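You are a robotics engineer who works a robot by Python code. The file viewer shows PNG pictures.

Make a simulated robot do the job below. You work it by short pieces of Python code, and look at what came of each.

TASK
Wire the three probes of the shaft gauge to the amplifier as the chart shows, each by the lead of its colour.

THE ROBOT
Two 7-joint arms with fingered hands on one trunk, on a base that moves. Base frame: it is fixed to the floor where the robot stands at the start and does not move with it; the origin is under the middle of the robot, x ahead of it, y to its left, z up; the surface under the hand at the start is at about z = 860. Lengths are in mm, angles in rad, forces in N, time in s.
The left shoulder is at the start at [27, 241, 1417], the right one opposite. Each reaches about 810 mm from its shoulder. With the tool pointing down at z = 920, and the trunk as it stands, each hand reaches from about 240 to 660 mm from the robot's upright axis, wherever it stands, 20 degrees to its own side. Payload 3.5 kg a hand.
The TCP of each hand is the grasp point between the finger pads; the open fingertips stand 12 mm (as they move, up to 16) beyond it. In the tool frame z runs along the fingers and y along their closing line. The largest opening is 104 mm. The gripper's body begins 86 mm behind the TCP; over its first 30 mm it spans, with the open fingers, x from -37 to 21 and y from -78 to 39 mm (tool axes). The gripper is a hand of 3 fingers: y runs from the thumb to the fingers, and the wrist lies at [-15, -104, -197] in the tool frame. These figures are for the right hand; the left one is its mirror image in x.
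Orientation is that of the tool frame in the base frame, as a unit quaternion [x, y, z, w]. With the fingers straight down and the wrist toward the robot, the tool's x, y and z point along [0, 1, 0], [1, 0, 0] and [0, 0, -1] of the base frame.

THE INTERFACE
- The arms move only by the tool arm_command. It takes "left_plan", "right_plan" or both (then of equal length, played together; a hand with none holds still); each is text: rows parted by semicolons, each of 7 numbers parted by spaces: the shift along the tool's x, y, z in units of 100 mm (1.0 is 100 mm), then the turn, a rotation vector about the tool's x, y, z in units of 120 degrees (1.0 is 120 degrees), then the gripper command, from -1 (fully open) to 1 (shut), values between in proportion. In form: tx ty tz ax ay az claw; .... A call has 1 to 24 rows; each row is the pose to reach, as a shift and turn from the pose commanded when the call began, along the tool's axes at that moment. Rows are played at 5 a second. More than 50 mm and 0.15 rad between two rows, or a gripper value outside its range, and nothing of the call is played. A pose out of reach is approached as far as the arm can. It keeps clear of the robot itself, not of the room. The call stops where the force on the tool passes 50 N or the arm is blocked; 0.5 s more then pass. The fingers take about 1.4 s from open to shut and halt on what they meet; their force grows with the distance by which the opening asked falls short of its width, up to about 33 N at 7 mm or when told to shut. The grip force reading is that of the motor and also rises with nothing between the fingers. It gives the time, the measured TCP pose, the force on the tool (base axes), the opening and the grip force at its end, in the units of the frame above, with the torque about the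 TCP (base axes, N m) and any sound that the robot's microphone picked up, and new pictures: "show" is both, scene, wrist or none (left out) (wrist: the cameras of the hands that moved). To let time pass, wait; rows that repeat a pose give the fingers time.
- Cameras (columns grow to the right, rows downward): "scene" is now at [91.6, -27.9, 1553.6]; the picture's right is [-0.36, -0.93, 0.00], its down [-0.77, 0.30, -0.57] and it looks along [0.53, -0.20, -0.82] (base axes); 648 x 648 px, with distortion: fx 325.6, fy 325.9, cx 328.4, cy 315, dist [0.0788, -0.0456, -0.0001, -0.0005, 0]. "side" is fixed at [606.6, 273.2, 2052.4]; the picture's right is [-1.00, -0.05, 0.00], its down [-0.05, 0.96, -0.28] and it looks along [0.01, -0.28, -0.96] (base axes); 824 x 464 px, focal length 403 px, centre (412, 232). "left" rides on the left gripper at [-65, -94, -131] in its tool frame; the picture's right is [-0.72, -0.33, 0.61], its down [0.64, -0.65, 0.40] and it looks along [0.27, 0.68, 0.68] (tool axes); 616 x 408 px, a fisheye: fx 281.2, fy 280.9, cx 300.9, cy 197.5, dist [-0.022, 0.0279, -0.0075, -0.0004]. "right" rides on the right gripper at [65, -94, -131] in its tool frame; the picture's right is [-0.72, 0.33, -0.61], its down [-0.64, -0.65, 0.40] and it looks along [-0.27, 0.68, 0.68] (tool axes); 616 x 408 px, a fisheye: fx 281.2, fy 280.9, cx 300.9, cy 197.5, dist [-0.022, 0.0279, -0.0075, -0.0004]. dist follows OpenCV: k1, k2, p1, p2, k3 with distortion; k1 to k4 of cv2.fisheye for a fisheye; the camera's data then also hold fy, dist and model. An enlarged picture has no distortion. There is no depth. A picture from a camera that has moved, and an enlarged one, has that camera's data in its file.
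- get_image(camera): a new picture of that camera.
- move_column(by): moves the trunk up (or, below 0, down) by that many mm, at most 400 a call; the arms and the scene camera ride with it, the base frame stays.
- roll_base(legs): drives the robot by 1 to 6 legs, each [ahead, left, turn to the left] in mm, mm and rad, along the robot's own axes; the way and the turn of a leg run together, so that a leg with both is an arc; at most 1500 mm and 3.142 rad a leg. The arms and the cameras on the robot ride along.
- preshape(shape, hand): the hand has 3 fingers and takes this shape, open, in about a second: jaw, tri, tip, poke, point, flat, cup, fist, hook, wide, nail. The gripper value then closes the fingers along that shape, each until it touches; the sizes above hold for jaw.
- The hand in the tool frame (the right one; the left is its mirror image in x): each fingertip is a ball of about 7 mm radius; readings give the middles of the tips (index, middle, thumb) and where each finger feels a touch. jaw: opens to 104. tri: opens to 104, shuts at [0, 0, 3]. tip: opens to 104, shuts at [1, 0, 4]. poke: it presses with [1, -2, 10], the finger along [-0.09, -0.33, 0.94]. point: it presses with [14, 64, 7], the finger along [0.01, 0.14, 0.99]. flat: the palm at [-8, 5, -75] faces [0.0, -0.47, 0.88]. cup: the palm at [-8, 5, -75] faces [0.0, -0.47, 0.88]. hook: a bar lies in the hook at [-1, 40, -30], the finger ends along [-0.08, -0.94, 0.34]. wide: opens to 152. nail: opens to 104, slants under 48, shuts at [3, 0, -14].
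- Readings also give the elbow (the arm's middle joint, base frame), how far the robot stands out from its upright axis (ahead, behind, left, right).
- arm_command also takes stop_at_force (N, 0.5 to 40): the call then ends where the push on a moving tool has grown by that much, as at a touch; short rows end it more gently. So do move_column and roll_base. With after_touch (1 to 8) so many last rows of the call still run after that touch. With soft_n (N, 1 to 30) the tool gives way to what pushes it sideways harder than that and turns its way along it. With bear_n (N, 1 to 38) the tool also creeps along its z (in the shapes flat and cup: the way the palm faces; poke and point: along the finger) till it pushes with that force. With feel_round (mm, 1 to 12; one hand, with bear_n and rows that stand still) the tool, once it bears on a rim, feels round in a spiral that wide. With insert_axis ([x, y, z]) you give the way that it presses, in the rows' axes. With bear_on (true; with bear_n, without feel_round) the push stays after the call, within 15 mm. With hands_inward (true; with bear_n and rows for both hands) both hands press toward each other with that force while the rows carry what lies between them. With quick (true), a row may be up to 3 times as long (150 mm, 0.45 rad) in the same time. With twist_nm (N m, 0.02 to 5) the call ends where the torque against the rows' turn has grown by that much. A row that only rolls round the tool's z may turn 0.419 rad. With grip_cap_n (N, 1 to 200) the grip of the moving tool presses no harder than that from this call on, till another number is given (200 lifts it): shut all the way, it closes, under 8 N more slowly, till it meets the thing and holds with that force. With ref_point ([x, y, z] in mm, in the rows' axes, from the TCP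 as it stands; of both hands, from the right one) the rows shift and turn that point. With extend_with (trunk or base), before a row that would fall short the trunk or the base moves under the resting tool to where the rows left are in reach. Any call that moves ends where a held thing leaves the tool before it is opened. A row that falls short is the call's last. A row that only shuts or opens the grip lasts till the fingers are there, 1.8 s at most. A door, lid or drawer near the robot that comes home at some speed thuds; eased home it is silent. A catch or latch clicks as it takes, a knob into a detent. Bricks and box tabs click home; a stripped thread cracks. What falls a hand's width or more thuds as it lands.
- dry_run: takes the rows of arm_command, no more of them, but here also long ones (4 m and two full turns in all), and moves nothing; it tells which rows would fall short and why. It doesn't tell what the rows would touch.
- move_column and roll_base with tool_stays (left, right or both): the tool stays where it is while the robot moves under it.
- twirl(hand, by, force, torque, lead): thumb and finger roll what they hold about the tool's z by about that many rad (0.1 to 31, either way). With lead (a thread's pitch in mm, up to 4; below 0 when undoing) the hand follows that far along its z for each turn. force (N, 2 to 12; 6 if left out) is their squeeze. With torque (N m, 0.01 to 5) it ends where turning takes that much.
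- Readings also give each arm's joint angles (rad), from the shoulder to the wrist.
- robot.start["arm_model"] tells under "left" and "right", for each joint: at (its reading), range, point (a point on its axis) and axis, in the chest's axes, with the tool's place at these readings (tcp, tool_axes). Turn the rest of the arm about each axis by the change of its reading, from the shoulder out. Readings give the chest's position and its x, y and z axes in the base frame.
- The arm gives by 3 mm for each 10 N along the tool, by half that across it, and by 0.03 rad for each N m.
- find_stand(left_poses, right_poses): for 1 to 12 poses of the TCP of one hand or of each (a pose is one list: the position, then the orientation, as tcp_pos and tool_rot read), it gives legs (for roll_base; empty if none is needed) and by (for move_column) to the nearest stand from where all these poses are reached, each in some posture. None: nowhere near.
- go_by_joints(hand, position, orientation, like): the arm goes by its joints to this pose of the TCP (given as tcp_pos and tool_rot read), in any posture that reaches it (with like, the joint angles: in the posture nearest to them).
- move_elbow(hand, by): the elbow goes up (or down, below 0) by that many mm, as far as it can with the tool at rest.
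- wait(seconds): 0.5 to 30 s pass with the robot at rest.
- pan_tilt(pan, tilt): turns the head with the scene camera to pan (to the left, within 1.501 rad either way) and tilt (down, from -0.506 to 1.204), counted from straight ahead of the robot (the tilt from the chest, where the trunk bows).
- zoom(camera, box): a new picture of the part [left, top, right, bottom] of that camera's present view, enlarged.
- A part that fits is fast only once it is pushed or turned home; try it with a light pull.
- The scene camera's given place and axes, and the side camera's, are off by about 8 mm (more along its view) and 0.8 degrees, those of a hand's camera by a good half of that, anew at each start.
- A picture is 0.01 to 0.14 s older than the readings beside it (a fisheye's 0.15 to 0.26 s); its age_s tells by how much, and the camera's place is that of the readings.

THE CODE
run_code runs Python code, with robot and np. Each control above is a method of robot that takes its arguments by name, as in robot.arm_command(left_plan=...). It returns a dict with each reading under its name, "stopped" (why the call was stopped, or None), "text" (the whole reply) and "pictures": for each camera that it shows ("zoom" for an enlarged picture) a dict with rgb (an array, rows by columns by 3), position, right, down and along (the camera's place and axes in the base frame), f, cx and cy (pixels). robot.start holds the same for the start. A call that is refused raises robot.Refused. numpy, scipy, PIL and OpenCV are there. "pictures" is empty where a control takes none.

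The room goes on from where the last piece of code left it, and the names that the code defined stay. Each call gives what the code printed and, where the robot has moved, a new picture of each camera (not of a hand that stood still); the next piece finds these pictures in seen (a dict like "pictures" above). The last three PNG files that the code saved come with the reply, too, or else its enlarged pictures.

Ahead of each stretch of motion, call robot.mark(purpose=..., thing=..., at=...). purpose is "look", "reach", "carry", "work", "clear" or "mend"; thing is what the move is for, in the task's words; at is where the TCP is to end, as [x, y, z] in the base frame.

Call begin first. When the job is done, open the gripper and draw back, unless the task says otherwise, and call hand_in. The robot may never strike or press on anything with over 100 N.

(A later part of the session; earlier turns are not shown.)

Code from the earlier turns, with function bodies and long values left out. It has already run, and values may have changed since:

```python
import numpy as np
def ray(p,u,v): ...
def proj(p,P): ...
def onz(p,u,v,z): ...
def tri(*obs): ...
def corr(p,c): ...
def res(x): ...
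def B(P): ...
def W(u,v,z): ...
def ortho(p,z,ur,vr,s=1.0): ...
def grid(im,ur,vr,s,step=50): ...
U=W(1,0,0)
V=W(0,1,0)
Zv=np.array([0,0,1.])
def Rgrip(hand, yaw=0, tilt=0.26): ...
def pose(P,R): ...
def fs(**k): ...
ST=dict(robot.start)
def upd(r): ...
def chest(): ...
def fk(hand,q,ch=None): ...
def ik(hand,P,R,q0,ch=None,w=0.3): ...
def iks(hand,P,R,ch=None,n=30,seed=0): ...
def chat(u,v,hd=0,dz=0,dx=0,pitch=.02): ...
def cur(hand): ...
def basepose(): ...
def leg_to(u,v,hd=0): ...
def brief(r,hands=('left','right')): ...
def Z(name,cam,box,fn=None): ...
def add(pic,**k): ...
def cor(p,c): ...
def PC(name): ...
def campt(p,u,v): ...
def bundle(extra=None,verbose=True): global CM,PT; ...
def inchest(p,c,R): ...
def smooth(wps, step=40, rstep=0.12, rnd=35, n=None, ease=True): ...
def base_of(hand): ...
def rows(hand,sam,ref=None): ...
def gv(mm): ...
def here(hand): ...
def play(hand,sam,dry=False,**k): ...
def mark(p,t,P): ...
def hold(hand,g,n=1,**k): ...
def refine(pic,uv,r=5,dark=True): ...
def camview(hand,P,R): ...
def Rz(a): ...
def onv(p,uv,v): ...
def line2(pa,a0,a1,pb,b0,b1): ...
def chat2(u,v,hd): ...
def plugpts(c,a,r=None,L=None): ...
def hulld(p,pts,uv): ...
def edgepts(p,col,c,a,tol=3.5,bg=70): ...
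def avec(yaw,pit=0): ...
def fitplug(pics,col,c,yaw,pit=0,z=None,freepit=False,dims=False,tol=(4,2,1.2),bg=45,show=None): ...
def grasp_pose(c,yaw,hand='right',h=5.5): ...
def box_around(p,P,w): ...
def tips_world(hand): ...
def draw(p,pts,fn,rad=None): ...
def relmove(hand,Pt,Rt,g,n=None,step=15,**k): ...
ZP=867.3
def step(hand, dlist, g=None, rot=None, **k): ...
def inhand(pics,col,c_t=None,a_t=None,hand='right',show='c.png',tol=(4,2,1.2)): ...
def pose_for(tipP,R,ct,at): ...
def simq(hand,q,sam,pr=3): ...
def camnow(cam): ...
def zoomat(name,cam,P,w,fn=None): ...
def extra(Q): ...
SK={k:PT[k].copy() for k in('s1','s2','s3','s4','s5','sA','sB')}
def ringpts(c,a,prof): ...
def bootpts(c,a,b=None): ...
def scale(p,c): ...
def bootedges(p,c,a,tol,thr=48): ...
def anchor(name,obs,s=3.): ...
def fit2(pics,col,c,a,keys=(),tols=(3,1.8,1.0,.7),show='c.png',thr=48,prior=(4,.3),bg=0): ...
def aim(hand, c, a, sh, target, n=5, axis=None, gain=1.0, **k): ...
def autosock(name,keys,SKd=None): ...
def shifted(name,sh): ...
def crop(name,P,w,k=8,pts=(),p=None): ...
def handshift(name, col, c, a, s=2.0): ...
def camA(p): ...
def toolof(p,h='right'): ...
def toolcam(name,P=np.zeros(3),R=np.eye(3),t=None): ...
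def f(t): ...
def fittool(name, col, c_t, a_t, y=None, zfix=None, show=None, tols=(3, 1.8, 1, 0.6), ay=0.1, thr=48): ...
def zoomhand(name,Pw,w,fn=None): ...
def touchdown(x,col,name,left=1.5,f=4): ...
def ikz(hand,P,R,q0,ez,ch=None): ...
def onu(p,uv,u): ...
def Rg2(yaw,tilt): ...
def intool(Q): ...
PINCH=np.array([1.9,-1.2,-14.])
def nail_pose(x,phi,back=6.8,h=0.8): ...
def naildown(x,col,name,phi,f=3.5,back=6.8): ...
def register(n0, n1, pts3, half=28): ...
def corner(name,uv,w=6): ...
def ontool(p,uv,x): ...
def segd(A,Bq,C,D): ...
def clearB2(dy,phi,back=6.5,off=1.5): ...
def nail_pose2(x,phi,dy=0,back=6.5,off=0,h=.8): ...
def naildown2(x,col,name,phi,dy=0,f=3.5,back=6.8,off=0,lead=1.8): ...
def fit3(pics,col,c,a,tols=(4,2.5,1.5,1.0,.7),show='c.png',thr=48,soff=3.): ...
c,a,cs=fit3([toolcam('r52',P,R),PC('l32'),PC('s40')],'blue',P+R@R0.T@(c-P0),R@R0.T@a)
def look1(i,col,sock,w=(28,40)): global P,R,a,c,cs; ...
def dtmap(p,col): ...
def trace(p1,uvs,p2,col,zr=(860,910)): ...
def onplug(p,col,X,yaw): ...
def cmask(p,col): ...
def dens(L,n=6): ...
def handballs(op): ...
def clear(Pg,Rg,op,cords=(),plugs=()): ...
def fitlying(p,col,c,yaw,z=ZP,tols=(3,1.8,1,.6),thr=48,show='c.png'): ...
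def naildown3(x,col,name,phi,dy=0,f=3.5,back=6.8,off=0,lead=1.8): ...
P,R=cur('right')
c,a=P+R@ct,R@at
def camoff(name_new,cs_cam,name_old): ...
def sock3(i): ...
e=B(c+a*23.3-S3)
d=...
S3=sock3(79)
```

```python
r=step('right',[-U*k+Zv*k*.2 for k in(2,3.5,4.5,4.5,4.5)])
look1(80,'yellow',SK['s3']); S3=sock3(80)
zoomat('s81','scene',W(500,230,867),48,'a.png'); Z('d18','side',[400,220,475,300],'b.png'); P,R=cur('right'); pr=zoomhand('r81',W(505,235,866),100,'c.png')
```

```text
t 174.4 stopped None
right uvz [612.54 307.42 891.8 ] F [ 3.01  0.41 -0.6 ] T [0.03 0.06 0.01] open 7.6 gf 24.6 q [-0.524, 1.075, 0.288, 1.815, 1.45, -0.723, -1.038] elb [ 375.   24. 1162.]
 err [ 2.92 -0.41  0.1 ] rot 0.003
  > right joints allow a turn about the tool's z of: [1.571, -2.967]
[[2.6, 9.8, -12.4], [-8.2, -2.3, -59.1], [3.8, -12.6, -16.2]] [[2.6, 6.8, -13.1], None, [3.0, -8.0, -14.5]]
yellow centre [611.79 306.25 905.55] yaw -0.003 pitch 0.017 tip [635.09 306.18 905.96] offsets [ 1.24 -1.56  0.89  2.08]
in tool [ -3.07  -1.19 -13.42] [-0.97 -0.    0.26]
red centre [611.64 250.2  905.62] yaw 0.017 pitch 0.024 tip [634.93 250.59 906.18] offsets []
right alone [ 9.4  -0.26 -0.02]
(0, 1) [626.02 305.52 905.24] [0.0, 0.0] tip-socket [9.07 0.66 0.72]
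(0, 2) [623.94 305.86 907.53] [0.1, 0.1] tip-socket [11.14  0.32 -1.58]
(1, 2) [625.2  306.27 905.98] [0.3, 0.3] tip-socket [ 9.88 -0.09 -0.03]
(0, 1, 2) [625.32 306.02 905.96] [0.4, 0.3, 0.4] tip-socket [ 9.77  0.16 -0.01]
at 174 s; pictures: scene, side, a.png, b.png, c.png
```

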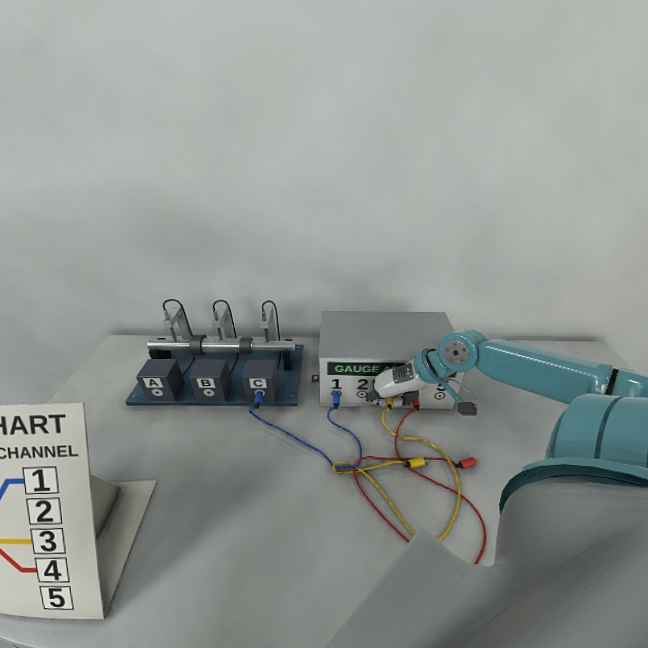

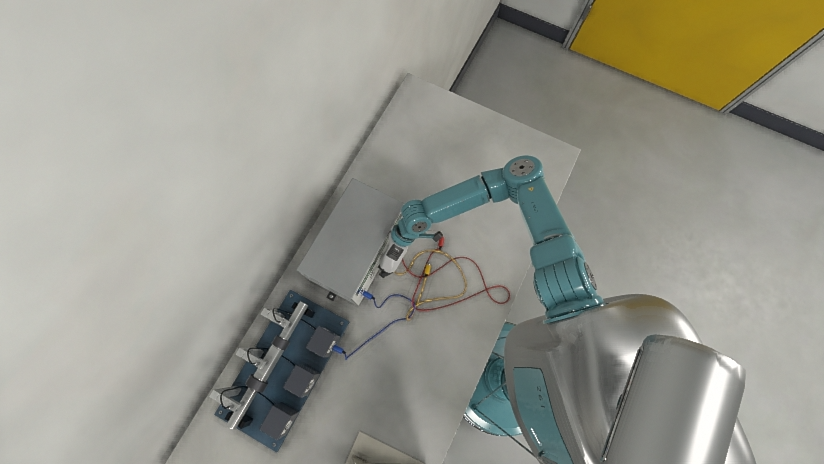

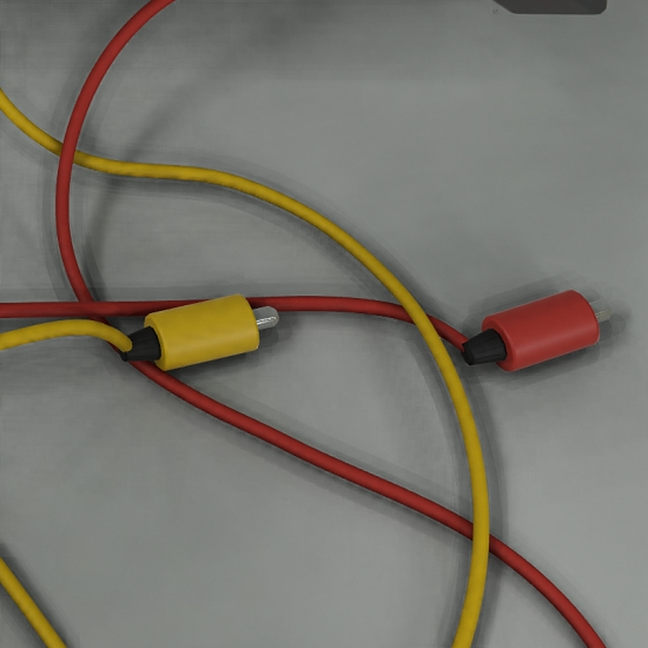

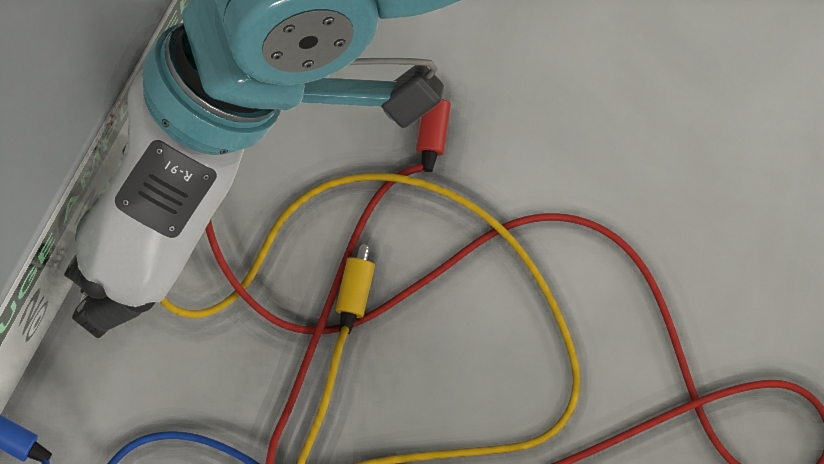

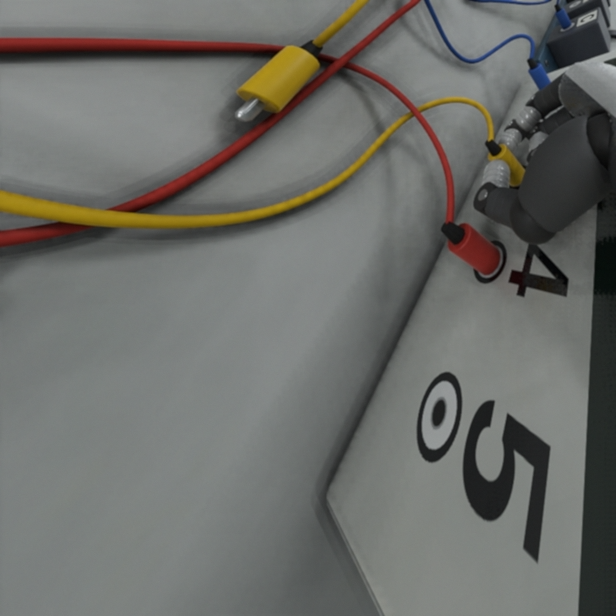

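```python
zoomat('s82','scene',W(498,275,867),24,'a.png'); ps=PC('s82')
xY2=fitplug([ps],'yellow',W(498,264,ZP),-1.35,z=ZP,tol=(7,4,2,1.2))
pr=zoomhand('r82',xY2[:3],50,'b.png'); zoomat('l82','left',W(490,330,867),30,'c.png')
c2,a2,cs2=fit3([ps,pr],'yellow',xY2[:3],avec(xY2[3]),tols=(7,4,2.5,1.5,1,.7),show=None)
```

```text
yellow uvz [499.03 265.6  867.3 ] yaw -1.341 pit 0.0 r,L [ 7.33 28.6 ] n [164] rms 0.07
yellow centre [496.68 266.73 870.89] yaw -1.334 pitch 0.021 tip [502.14 244.08 871.37] offsets [ 1.68 -0.08]
at 174 s; pictures: a.png, b.png, c.png
```

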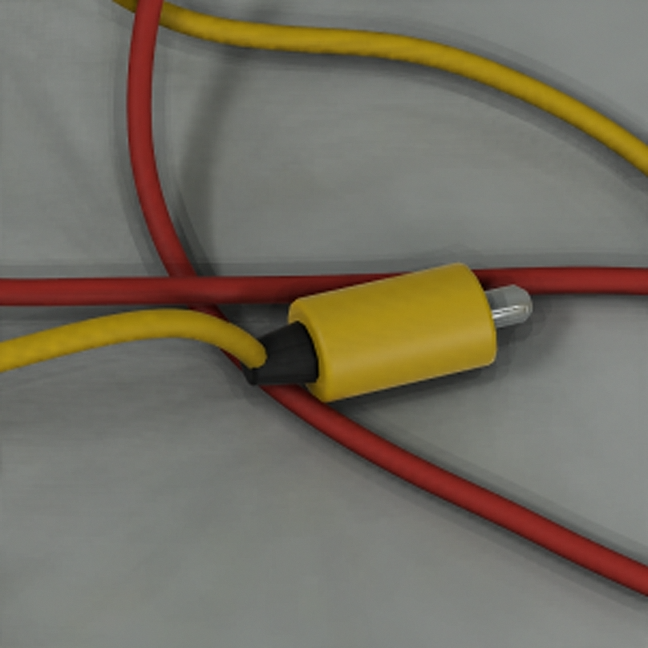

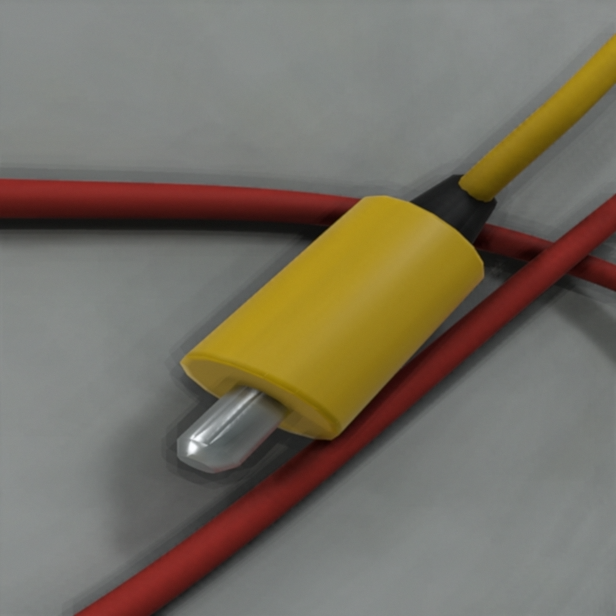

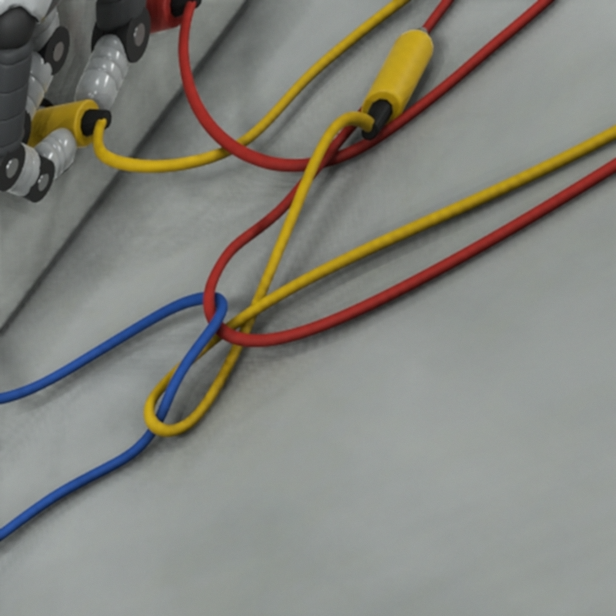

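```python
X=xY2[:3]+Zv*.3; ps_=onplug(ps,'yellow',X,xY2[3]); pr_=onplug(pr,'yellow',X,xY2[3]); a=avec(xY2[3]); l=np.cross(Zv,a)
c1=trace(pr_,[(600,213),(560,258),(520,297),(470,340),(420,380),(370,425),(320,463),(250,520)],ps_,'red',(860,872))
c2=trace(pr_,[(330,212),(280,207),(220,202),(150,199),(80,198)],ps_,'red',(860,872))
for C in(c1,c2): print(np.c_[(C-X)@a,(C-X)@l,C[:,2]].round(1))
C=np.array([onz(pr_,*uv,z) for uv,z in(((470,340),864.5),((420,380),863.5),((370,425),862.8),((320,463),862.4))]); print(np.c_[(C-X)@a,(C-X)@l,C[:,2]].round(1))
C=np.array([onz(ps_,*uv,862.3) for uv in((300,405),(350,433),(400,462),(450,490),(500,517))]); print(np.c_[(C-X)@a,(C-X)@l,C[:,2]].round(1))
```

```text
yellow uvz [498.85 265.7  867.6 ] yaw -1.34 pit 0.0 r,L [ 7.33 28.6 ] n [165] rms 0.07
yellow uvz [495.6 266.8 867.6] yaw -1.344 pit -0.0 r,L [ 7.34 28.6 ] n [296] rms 0.08
red (np.int64(607), np.int64(219)) [504.9 301.4 867.8] 14.0
red (np.int64(556), np.int64(259)) [505.8 291.  866.8] 14.9
red (np.int64(517), np.int64(292)) [506.7 283.6 865.8] 14.0
red (np.int64(466), np.int64(336)) [507.9 273.9 866. ] 7.9
red (np.int64(418), np.int64(377)) [508.9 265.7 866.2] 2.8
red (np.int64(368), np.int64(425)) [510.1 259.4 860. ] 0.0
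red (np.int64(313), np.int64(466)) [510.7 250.3 866. ] 0.1
red (np.int64(247), np.int64(517)) [511.2 242.8 863.2] 9.0
red (np.int64(322), np.int64(205)) [486.4 275.6 862.2] 13.2
red (np.int64(280), np.int64(205)) [484.4 272.3 861.8] 13.1
red (np.int64(220), np.int64(202)) [481.7 267.8 861.8] 13.6
red (np.int64(150), np.int64(200)) [478.8 262.9 861.8] 13.2
red (np.int64(80), np.int64(199)) [476.4 258.4 861.8] 13.4
[[-33.5  13.9 867.8]
 [-23.2  12.4 866.8]
 [-15.8  11.6 865.8]
 [ -6.1  10.5 866. ]
 [  2.2   9.6 866.2]
 [  8.6   9.4 860. ]
 [ 17.6   7.9 866. ]
 [ 25.    6.7 863.2]]
[[-12.6 -10.  862.2]
 [ -9.8 -12.7 861.8]
 [ -6.1 -16.4 861.8]
 [ -2.  -20.3 861.8]
 [  1.8 -23.7 861.8]]
[[ -6.5  11.3 864.5]
 [  1.4  10.1 863.5]
 [  9.3   9.4 862.8]
 [ 16.    8.3 862.4]]
[[-16.9  -5.6 862.3]
 [-11.2 -11.4 862.3]
 [ -5.6 -17.3 862.3]
 [ -0.1 -23.  862.3]
 [  5.5 -28.5 862.3]]
at 174 s; pictures: none, as the robot has not moved
```

```python
p81=PC('s81'); prr=toolcam('r81',P,R); prr=dict(prr,position=prr['position']+(pr_['position']-pr['position']))
cyl=trace(p81,[(30,127),(110,166),(160,172),(220,178),(290,207),(350,245),(405,297)],prr,'yellow',(860,885))
print(np.c_[(cyl-X)@a,(cyl-X)@l,cyl[:,2]].round(1))
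cr2=trace(p81,[(130,35),(90,90),(68,160),(63,220),(75,280)],prr,'red',(860,905))
ylc=dens(cyl); redc=dens(cr2); near=dens(np.array([onz(ps_,*uv,862.3) for uv in((300,405),(350,433),(400,462),(450,490),(500,517),(600,570))])); far=dens(c1[:4])
for op,off,back in((25,0,7),(24,0,-6),(23,-1,-6),(23,-1,7),(34,4,7)):
    Pg,Rg=nail_pose2(xY2,.25,0,back=back,off=off); print(op,off,back,clear(Pg,Rg,op,[('red1',redc),('yel',ylc),('near',near),('far',far)]))
Pg,Rg=nail_pose2(xY2,.25,0,back=7); g=1; RB=Rgrip('right',0,.24)
q=simq('right',np.array(ST['right_joint angles']),smooth([(P,R,g),(W(540,290,930),R,g),(Pg+Zv*30,Rg,g),(Pg,Rg,g)]))
print('draw'); q=simq('right',q,smooth([(Pg,Rg,g),(W(470,200,900),Rg,g),(W(440,80,900),Rg,g)]))
print('to B'); q=simq('right',q,smooth([(W(440,80,900),Rg,g),(W(420,300,930),Rgrip('right',-.9,.24),g),(W(440,550,930),Rgrip('right',-.2,.24),g),(W(540,695,900),RB,g),(W(615,695,890),RB,g)]))
```

```text
yellow (np.int64(30), np.int64(129)) [553.7 308.  881.8] 2.8
yellow (np.int64(110), np.int64(166)) [549.2 283.4 870.8] 3.4
yellow (np.int64(160), np.int64(171)) [550.2 267.7 867.2] 3.6
yellow (np.int64(220), np.int64(178)) [549.2 249.6 865.8] 4.2
yellow (np.int64(289), np.int64(204)) [541.9 230.4 864.2] 4.4
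yellow (np.int64(350), np.int64(244)) [528.9 215.6 864.5] 5.8
yellow (np.int64(404), np.int64(297)) [510.9 205.3 867. ] 8.0
[[-28.7  62.9 881.8]
 [ -5.8  52.9 870.8]
 [  9.6  50.3 867.2]
 [ 27.   45.2 865.8]
 [ 44.1  33.7 864.2]
 [ 55.5  17.7 864.5]
 [ 61.4  -2.2 867. ]]
red (np.int64(127), np.int64(32)) [578.3 276.8 896. ] 3.2
red (np.int64(89), np.int64(89)) [564.3 289.4 887. ] 3.0
red (np.int64(66), np.int64(160)) [546.  297.9 878. ] 2.8
red (np.int64(62), np.int64(220)) [530.4 300.6 871.5] 2.8
red (np.int64(76), np.int64(280)) [504.8 302.  882.2] 3.9
25 0 7 {'red1': -0.3, 'yel': 2.3, 'near': -1.9, 'far': 1.3, 'amp': 76.3, 'table': 0.8}
24 0 -6 {'red1': 7.4, 'yel': 2.8, 'near': -0.4, 'far': 5.7, 'amp': 73.6, 'table': 0.8}
23 -1 -6 {'red1': 7.0, 'yel': 2.3, 'near': -0.1, 'far': 6.0, 'amp': 73.0, 'table': 0.8}
23 -1 7 {'red1': -0.5, 'yel': 2.1, 'near': -2.4, 'far': 1.1, 'amp': 75.9, 'table': 0.8}
34 4 7 {'red1': 0.3, 'yel': 2.9, 'near': 2.1, 'far': 2.6, 'amp': 77.2, 'table': 0.8}
    [600. 304. 899.] [-0.6   1.05  0.36  1.88  1.41 -0.74 -1.  ] 0.0 [ 363.   14. 1163.]
    [537. 288. 927.] [-0.84  0.84  0.61  2.2   1.18 -0.83 -0.77] 0.0 [ 292.  -10. 1155.]
    [527. 283. 915.] [-0.74  0.62  0.55  2.31  0.78 -0.95 -0.39] 0.0 [ 244.   12. 1108.]
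    [517. 277. 904.] [-0.64  0.39  0.48  2.38  0.42 -1.11 -0.14] 0.0 [ 200.   55. 1064.]
    [507. 272. 893.] [-0.54  0.17  0.42  2.41  0.09 -1.24  0.05] 0.0 [ 166.  109. 1032.]
    [500. 268. 866.] [-0.47  0.02  0.37  2.34 -0.16 -1.25  0.19] 0.0 [ 143.  153. 1018.]
    [500. 268. 855.] [-0.48  0.01  0.37  2.3  -0.17 -1.21  0.19] 0.0 [ 141.  154. 1018.]
draw
    [495. 257. 862.] [-0.51  0.02  0.39  2.34 -0.14 -1.21  0.19] 0.0 [ 136.  145. 1023.]
    [465. 178. 899.] [-0.8   0.05  0.63  2.49  0.15 -1.13  0.16] 0.0 [  95.   86. 1077.]
    [442.  90. 900.] [-1.07  0.06  0.82  2.38  0.45 -0.83  0.09] 0.0 [  63.   46. 1147.]
    [440.  80. 900.] [-1.1   0.07  0.84  2.36  0.49 -0.79  0.08] 0.0 [  61.   42. 1155.]
to B
    [439.  95. 902.] [-1.09  0.06  0.81  2.4   0.46 -0.81  0.07] 0.0 [  61.   44. 1153.]
    [429. 200. 916.] [-0.89 -0.07  0.7   2.51  0.47 -0.96 -0.24] 19.8 [  57.   96. 1099.]
    [422. 312. 929.] [-0.47 -0.37  0.59  2.51  0.31 -1.24 -0.73] 45.1 [  74.  237. 1031.]
    [430. 426. 930.] [-0.32 -0.13  0.1   2.51  0.   -1.45 -0.52] 9.6 [ 141.  222. 1002.]
    [441. 538. 929.] [-0.03 -0.11 -0.07  2.28  0.05 -1.52 -0.64] 0.0 [204. 279. 989.]
    [497. 633. 913.] [ 0.3  -0.11 -0.07  1.82  0.14 -1.41 -0.73] 0.0 [ 277.  344. 1004.]
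    [577. 695. 895.] [ 0.62 -0.06 -0.03  1.27  0.27 -1.21 -0.88] 0.0 [ 352.  393. 1049.]
    [615. 695. 890.] [ 0.73 -0.02  0.    1.07  0.33 -1.14 -0.95] 0.0 [ 379.  399. 1069.]
at 174 s; pictures: none, as the robot has not moved
```

```python
P,R=cur('right'); g=gv(21); d0=U*1.5
Pg,Rg=nail_pose2(xY2,.25,0,back=-8,off=-.5); Ph=Pg+Zv*26
mark('clear','yellow lead plug in channel 3',P-U*8+Zv*26)
r=play('right',[(P+d0,R,g),(P+d0,R,g),(P+d0-U*2+Zv*9,R,g),(P-U*8+Zv*26,R,g)])
P,R=cur('right'); g2=gv(24)
sam=smooth([(P,R,g),(W(560,298,925),Rgrip('right',-.2,.28),g2),(Ph+Zv*22+U*3,Rg,g2),(Ph,Rg,g2)],step=25,rstep=.13,rnd=20)
mark('reach','second plug of the yellow lead',Pg)
print(len(sam)); simq('right',np.array(ST['right_joint angles']),sam)
r=play('right',sam)
P,R=cur('right'); print(ST['right_fingertips'])
pr=zoomhand('r83',xY2[:3],70,'a.png'); zoomat('l83','left',W(560,290,880),30,'b.png')
x=fitlying(pr,'yellow',xY2[:3],xY2[3],z=ZP+.3,tols=(6,3,1.8,1,.6),show='c.png')
```

```text
t 175.7 stopped None
right uvz [603.36 308.64 918.1 ] F [ 0.3  -0.41  0.1 ] T [ 0.04  0.02 -0.01] open 22.0 gf 0.1 q [-0.616, 1.079, 0.412, 1.908, 1.428, -0.766, -0.967] elb [ 367.   13. 1170.]
 err [-1.18  1.22  0.3 ] rot 0.0
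  > right joints allow a turn about the tool's z of: [1.745, -2.967]
14
    [594. 306. 920.] [-0.66  1.04  0.45  1.97  1.34 -0.77 -0.87] 0.0 [ 357.    8. 1167.]
    [553. 292. 922.] [-0.71  0.77  0.53  2.23  0.89 -0.9  -0.42] 0.0 [ 285.    6. 1126.]
    [536. 277. 915.] [-0.64  0.52  0.5   2.35  0.5  -1.09 -0.1 ] 0.0 [ 231.   37. 1079.]
    [518. 263. 908.] [-0.56  0.29  0.44  2.42  0.16 -1.27  0.12] 0.0 [ 190.   82. 1044.]
    [505. 253. 888.] [-0.52  0.14  0.39  2.4  -0.08 -1.32  0.26] 0.0 [ 162.  119. 1028.]
    [504. 253. 881.] [-0.52  0.13  0.39  2.38 -0.09 -1.29  0.27] 0.0 [ 159.  119. 1028.]
t 178.9 stopped None
right uvz [505.4  252.31 878.4 ] F [ 0.1   0.27 -0.6 ] T [-0.    0.01 -0.01] open 23.4 gf 0.0 q [-0.567, 0.239, 0.346, 2.372, -0.079, -1.292, 0.387] elb [ 172.   93. 1038.]
 err [ 1.68 -0.73 -2.61] rot 0.002
  > right joints allow a turn about the tool's z of: [0.524, -1.92]
[[2.7, 18.6, -14.1], [-8.3, -3.8, -47.4], [2.2, -20.2, -14.6]]
yellow [496.11 268.51 867.6 ] yaw -1.307
at 179 s; pictures: scene, right, side, a.png, b.png, c.png
```

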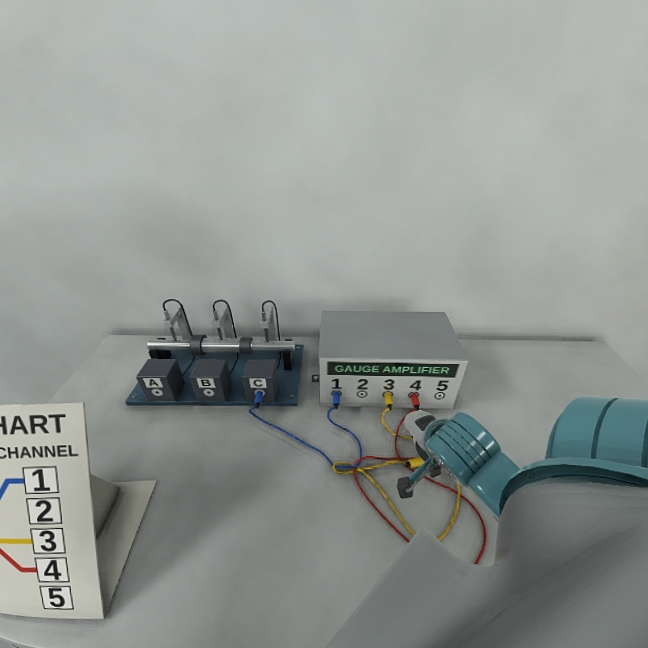

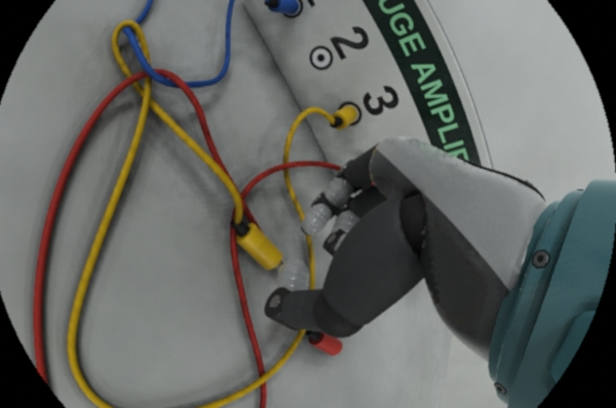

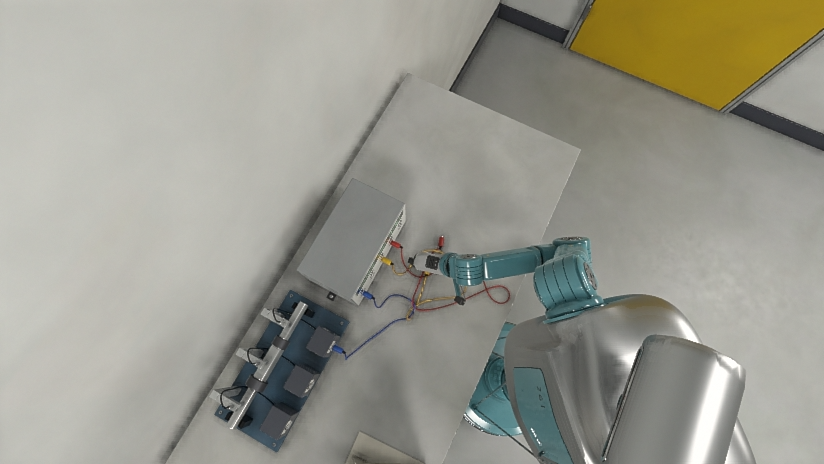

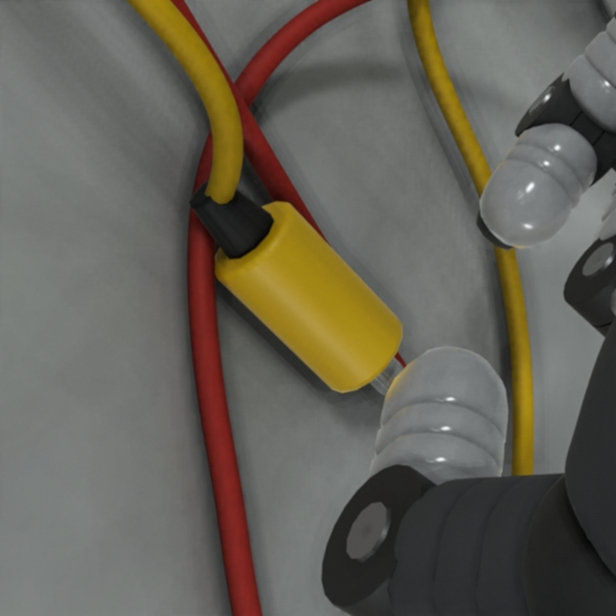

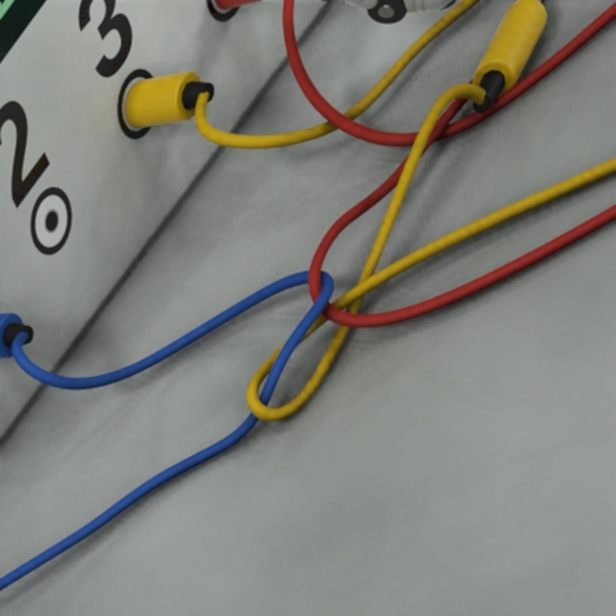

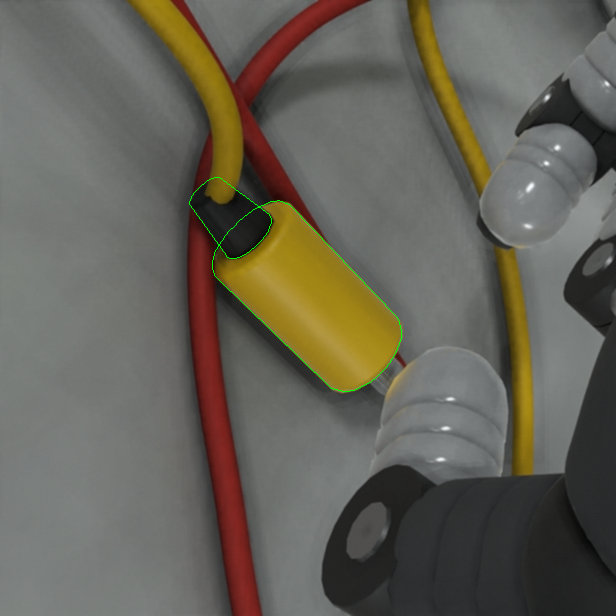

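```python
xx=x.copy(); xx[:3]=W(498.0,266.6,ZP); xx[3]=-1.33
xY2=naildown3(xx,'yellow','r84',.25,0,back=-7,off=-.5)
Z('r85','right',[200,150,400,350],'b.png')
```

```text
t 181.3 stopped stopped in row 8 (right hand): the force on the tool changed by as much as was asked; the commanded pose now lies on the row's line, as far along as the tool got
right uvz [501.07 252.6  854.9 ] F [-0.3   0.63  0.2 ] T [ 0.01  0.04 -0.03] open 24.8 gf 0.1 q [-0.574, 0.213, 0.312, 2.302, -0.12, -1.203, 0.396] elb [ 166.   98. 1038.]
 err [-1.51 -2.46  5.89] rot 0.002
  > right joints allow a turn about the tool's z of: [0.524, -4.538]
  > stopped in row 8 (right hand): the force on the tool changed by as much as was asked; the commanded pose now lies on the row's line, as far along as the tool got
[[1.8, 18.9, -14.0], [-8.3, -3.8, -47.4], [2.2, -20.2, -14.6]] [[5.6, 14.8, -7.3], None, None]
yellow [498.6  265.64 867.36] yaw -1.259
tips along [9.3  6.05] left [ 17.56 -21.4 ] z [868.03 868.5 ] plug in tool [  9.77   0.73 -15.34] [-0.97  0.07  0.25]
at 183 s; pictures: scene, right, side, a.png, b.png
```

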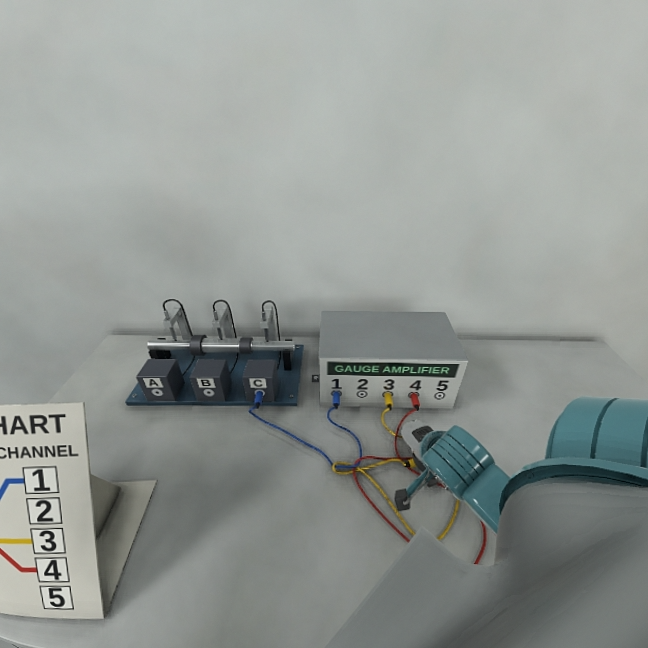

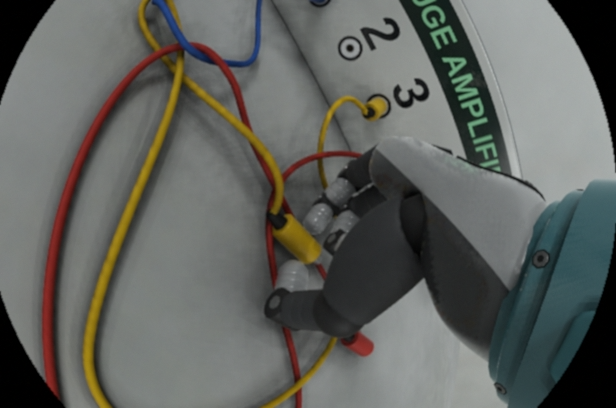

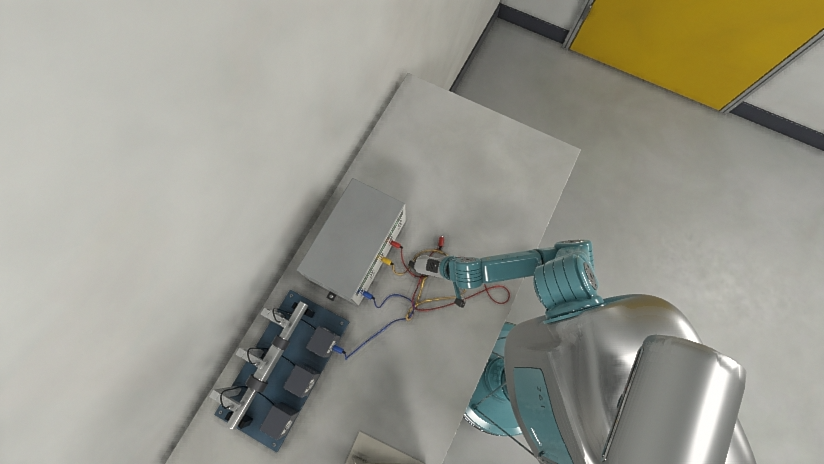

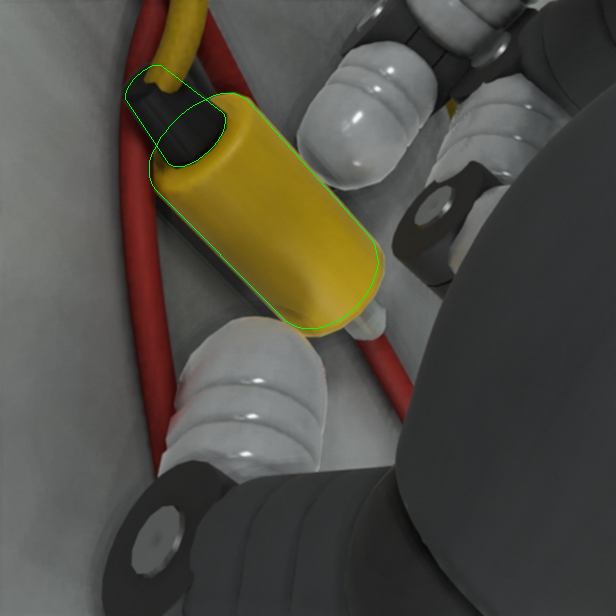

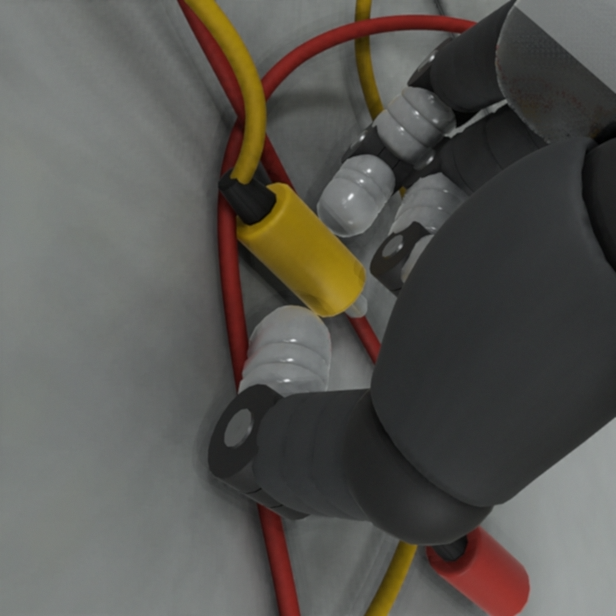

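```python
a=avec(-1.33); l=np.cross(Zv,a); d=-a*13.5+l*1.8
r=step('right',[d*k for k in(.15,.4,.65,.88,1)],bear_n=1.5); print(r['right_fingertips'],r.get('right_touch'))
P,R=cur('right'); Z('r86','right',[245,195,365,315]); p=toolcam('r86',P,R); tw=tips_world('right')[[0,2]]
x=fitlying(p,'yellow',xY2[:3]+a*1.3,-1.32,z=tw[:,2].min()-8.0+7.5,tols=(4,2.5,1.5,1,.6),show='a.png',thr=30); a=avec(x[3]); xY2=x
print('tips along',(tw-x[:3])@a,'left',(tw-x[:3])@np.cross(Zv,a),'z',tw[:,2],'plug in tool',R.T@(x[:3]-P),R.T@a)
Z('r87','right',[200,150,400,350],'b.png')
```

```text
t 184.3 stopped None
right uvz [501.25 266.37 854.9 ] F [-1.18 -2.43  5.7 ] T [ 0.04  0.02 -0.02] open 23.6 gf 0.0 q [-0.541, 0.197, 0.278, 2.3, -0.157, -1.227, 0.398] elb [ 169.  107. 1032.]
 err [1.65 0.23 0.  ] rot 0.003
  > right joints allow a turn about the tool's z of: [0.349, -4.538]
[[1.8, 18.9, -14.0], [-8.3, -3.8, -47.4], [1.9, -19.6, -13.9]] [[6.6, 14.6, -6.5], None, None]
yellow [499.21 271.28 867.35] yaw -1.028
tips along [ 5.91 -5.65] left [ 18.78 -17.95] z [868.06 867.85] plug in tool [  2.    -0.79 -13.37] [-0.92  0.3   0.24]
at 185 s; pictures: scene, right, side, a.png, b.png
```

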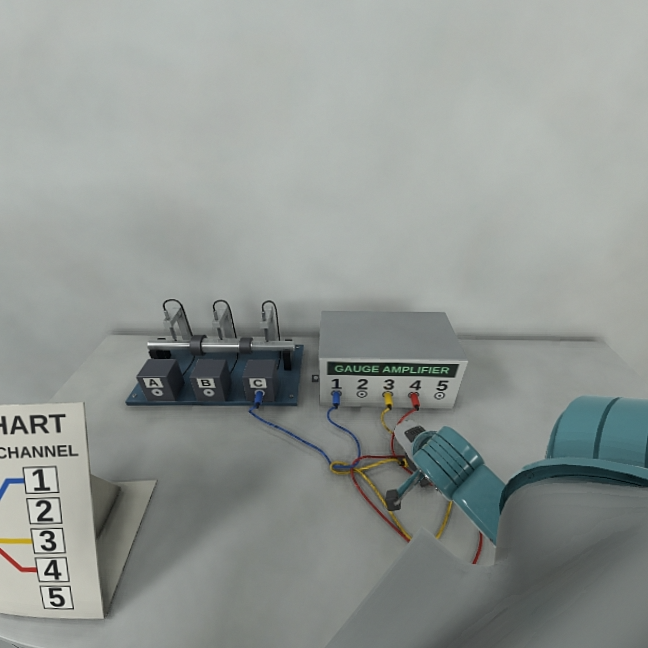

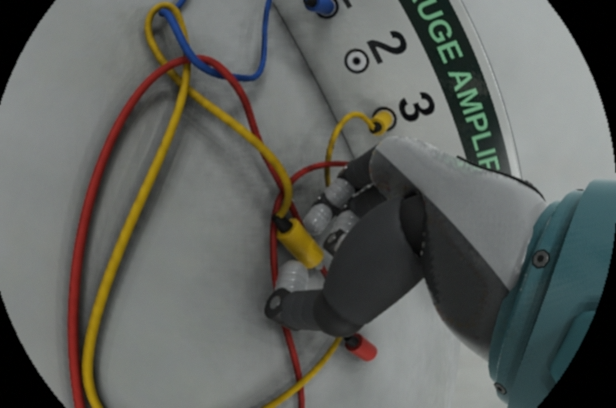

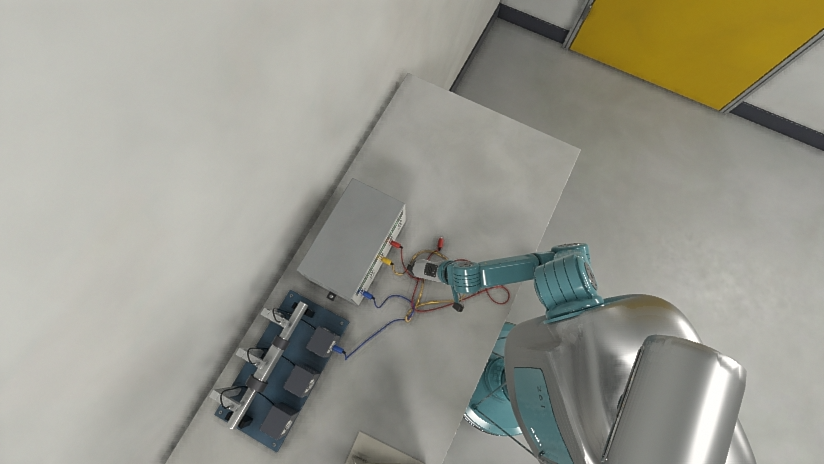

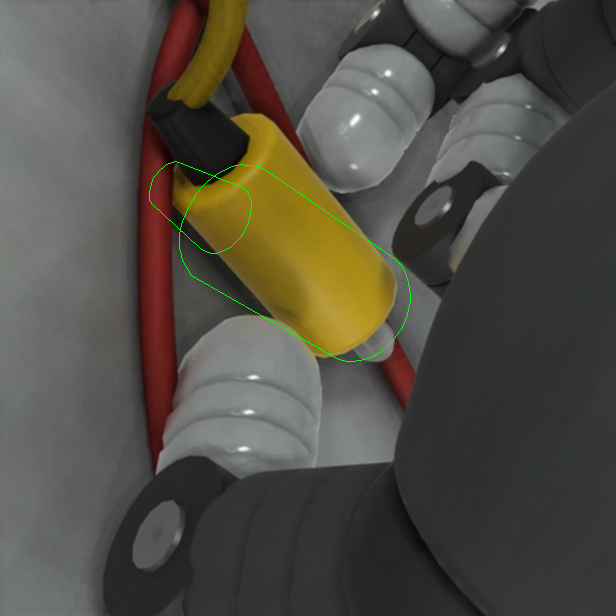

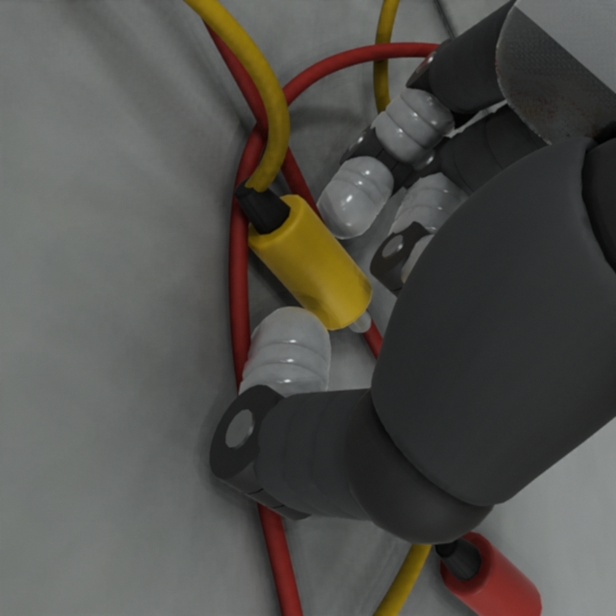

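```python
p=toolcam('r86',P,R); X0=onz(p,288,240,867.6)
c,a,_=fit3([p],'yellow',X0,avec(-1.36),tols=(4,2.5,1.5,1,.6),show='a.png',thr=30)
x=fitplug([p],'yellow',X0,-1.36,z=867.6,tol=(3,2,1.2)); xY2=x; a=avec(x[3])
print('tips along',(tw-x[:3])@a,'left',(tw-x[:3])@np.cross(Zv,a),'z',tw[:,2],'plug in tool',R.T@(x[:3]-P),R.T@a)
Xp=tw.mean(0); q=np.array(ST['right_joint angles']); g=1
for ph in(.7,):
    Rg=Rgrip('right',-1.36,ph); Pg=Xp-Rg@PINCH; RB=Rgrip('right',0,ph)
    q=simq('right',q,smooth([(P,R,g),(Pg,Rg,g)]))
    print('draw'); q=simq('right',q,smooth([(Pg,Rg,g),(W(490,200,900),Rg,g),(W(490,80,900),Rg,g)]))
    print('to B'); q=simq('right',q,smooth([(W(490,80,900),Rg,g),(W(490,300,920),Rgrip('right',-.7,ph),g),(W(480,550,920),Rgrip('right',-.1,ph),g),(W(540,695,900),RB,g),(W(622,695,890),RB,g)]))
```

```text
yellow centre [498.13 276.31 868.85] yaw -1.311 pitch -0.004 tip [504.12 253.79 868.76] offsets []
yellow uvz [499.69 275.29 867.6 ] yaw -1.325 pit -0.0 r,L [ 7.33 28.6 ] n [287] rms 0.1
tips along [3.94 3.62] left [ 18.24 -20.25] z [868.06 867.85] plug in tool [  5.61   0.63 -14.54] [-0.97  0.01  0.25]
    [501. 266. 855.] [-0.53  0.19  0.25  2.3  -0.22 -1.25  0.4 ] 0.0 [ 168.  112. 1031.]
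    [503. 263. 858.] [-0.42  0.15  0.07  2.22 -0.62 -1.4   0.36] 0.0 [ 177.  143. 1015.]
    [503. 261. 858.] [-0.39  0.14  0.02  2.16 -0.75 -1.45  0.35] 0.0 [ 181.  153. 1010.]
draw
    [500. 249. 867.] [-0.43  0.15  0.04  2.21 -0.72 -1.45  0.34] 0.0 [ 177.  142. 1015.]
    [490. 155. 900.] [-0.72  0.23  0.31  2.39 -0.49 -1.34  0.33] 0.0 [ 145.   71. 1066.]
    [490.  80. 900.] [-0.92  0.26  0.52  2.34 -0.31 -1.12  0.39] 0.0 [ 125.   34. 1113.]
to B
    [490.  96. 901.] [-0.92  0.26  0.49  2.37 -0.33 -1.12  0.37] 0.0 [ 126.   34. 1112.]
    [490. 205. 911.] [-0.84  0.33  0.24  2.48 -0.43 -1.13  0.23] 0.0 [ 150.   38. 1095.]
    [489. 322. 920.] [-0.62  0.42 -0.04  2.49 -0.43 -1.18  0.02] 0.0 [ 201.   63. 1059.]
    [484. 439. 920.] [-0.3   0.39 -0.3   2.38 -0.37 -1.22 -0.18] 0.0 [ 249.  125. 1018.]
    [485. 555. 918.] [ 0.02  0.32 -0.47  2.16 -0.22 -1.19 -0.35] 0.0 [295. 203. 999.]
    [527. 663. 904.] [ 0.34  0.18 -0.53  1.73 -0.13 -1.06 -0.42] 0.0 [ 333.  298. 1009.]
    [610. 695. 891.] [ 0.56  0.19 -0.5   1.35  0.05 -0.85 -0.52] 0.0 [ 380.  336. 1040.]
    [622. 695. 890.] [ 0.59  0.19 -0.5   1.3   0.07 -0.82 -0.54] 0.0 [ 386.  338. 1044.]
at 185 s; pictures: a.png
```

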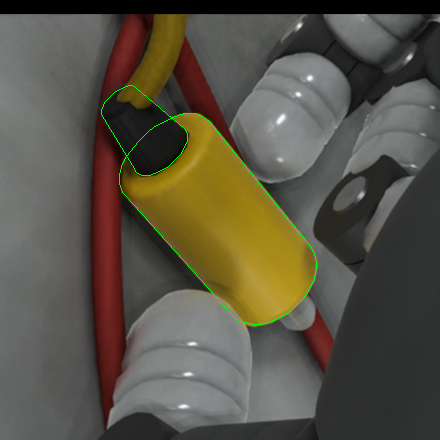

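```python
a=avec(xY2[3]); l=np.cross(Zv,a); d=l*.5
r=step('right',[d*.5,d,d,d],g=1,grip_cap_n=5,bear_n=3); print(r['right_fingertips'],r.get('right_touch'))
P,R=cur('right'); Z('r88','right',[235,185,375,325]); ct,at=fittool('r88','yellow',np.array([5.6,-1,-14.5]),np.array([-.97,0,.25]),y=np.array(r['right_fingertips'])[[0,2],1].mean()+.2,show='c.png',thr=30)
Rg=Rgrip('right',-1.4,.25)
for tgt in(W(450,-30,905),W(480,-30,905)):
    sam=smooth([(P,R,1),(P+Zv*35,R,1),(W(480,180,900),Rg,1),(tgt,Rg,1)],step=40); play('right',sam,dry=True); simq('right',np.array(ST['right_joint angles']),sam)
```

```text
t 185.9 stopped None
right uvz [502.09 267.87 855.4 ] F [1.01 1.14 4.7 ] T [ 0.06  0.01 -0.01] open 12.0 gf 5.1 q [-0.538, 0.195, 0.278, 2.3, -0.159, -1.229, 0.398] elb [ 166.  109. 1034.]
 err [0.36 1.38 0.5 ] rot 0.002
  > right joints allow a turn about the tool's z of: [0.349, -4.538]
[[3.5, 7.7, -13.4], [-8.3, -3.8, -47.4], [1.5, -20.2, -15.0]] [[7.8, 4.4, -6.3], None, [2.1, -14.3, -14.6]]
r88 centre [  7.25  -6.05 -16.8 ] axis [-0.97 -0.04  0.24]
every row is in reach
right fingertips at the last pose, as now bent (base frame): [[403.0, -213.0, 915.0], [391.0, -214.0, 951.0], [376.0, -207.0, 918.0]]
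    [502. 268. 870.] [-0.54  0.2   0.29  2.35 -0.14 -1.28  0.39] 0.0 [ 171.  106. 1034.]
    [483. 188. 899.] [-0.78  0.2   0.54  2.46  0.07 -1.19  0.38] 0.0 [ 132.   61. 1080.]
    [466.  79. 902.] [-1.1   0.2   0.81  2.33  0.39 -0.84  0.3 ] 0.0 [  95.   19. 1159.]
    [452. -19. 905.] [-1.15  0.13  1.03  2.09  0.87 -0.67 -0.18] 0.0 [  75.   23. 1176.]
    [450. -30. 905.] [-1.15  0.13  1.05  2.06  0.93 -0.67 -0.24] 0.0 [  75.   23. 1176.]
every row is in reach
right fingertips at the last pose, as now bent (base frame): [[430.0, -225.0, 915.0], [418.0, -226.0, 951.0], [403.0, -219.0, 918.0]]
    [502. 268. 870.] [-0.54  0.2   0.29  2.35 -0.14 -1.28  0.39] 0.0 [ 171.  106. 1034.]
    [483. 189. 899.] [-0.78  0.21  0.54  2.46  0.07 -1.2   0.38] 0.0 [ 134.   62. 1079.]
    [480.  80. 902.] [-1.06  0.24  0.82  2.31  0.41 -0.87  0.29] 0.0 [ 108.   17. 1151.]
    [480. -19. 905.] [-1.15  0.25  1.01  2.05  0.83 -0.67 -0.07] 0.0 [ 103.    5. 1178.]
    [480. -30. 905.] [-1.15  0.25  1.02  2.01  0.88 -0.66 -0.13] 0.0 [ 103.    5. 1179.]
at 186 s; pictures: scene, right, side, c.png
```

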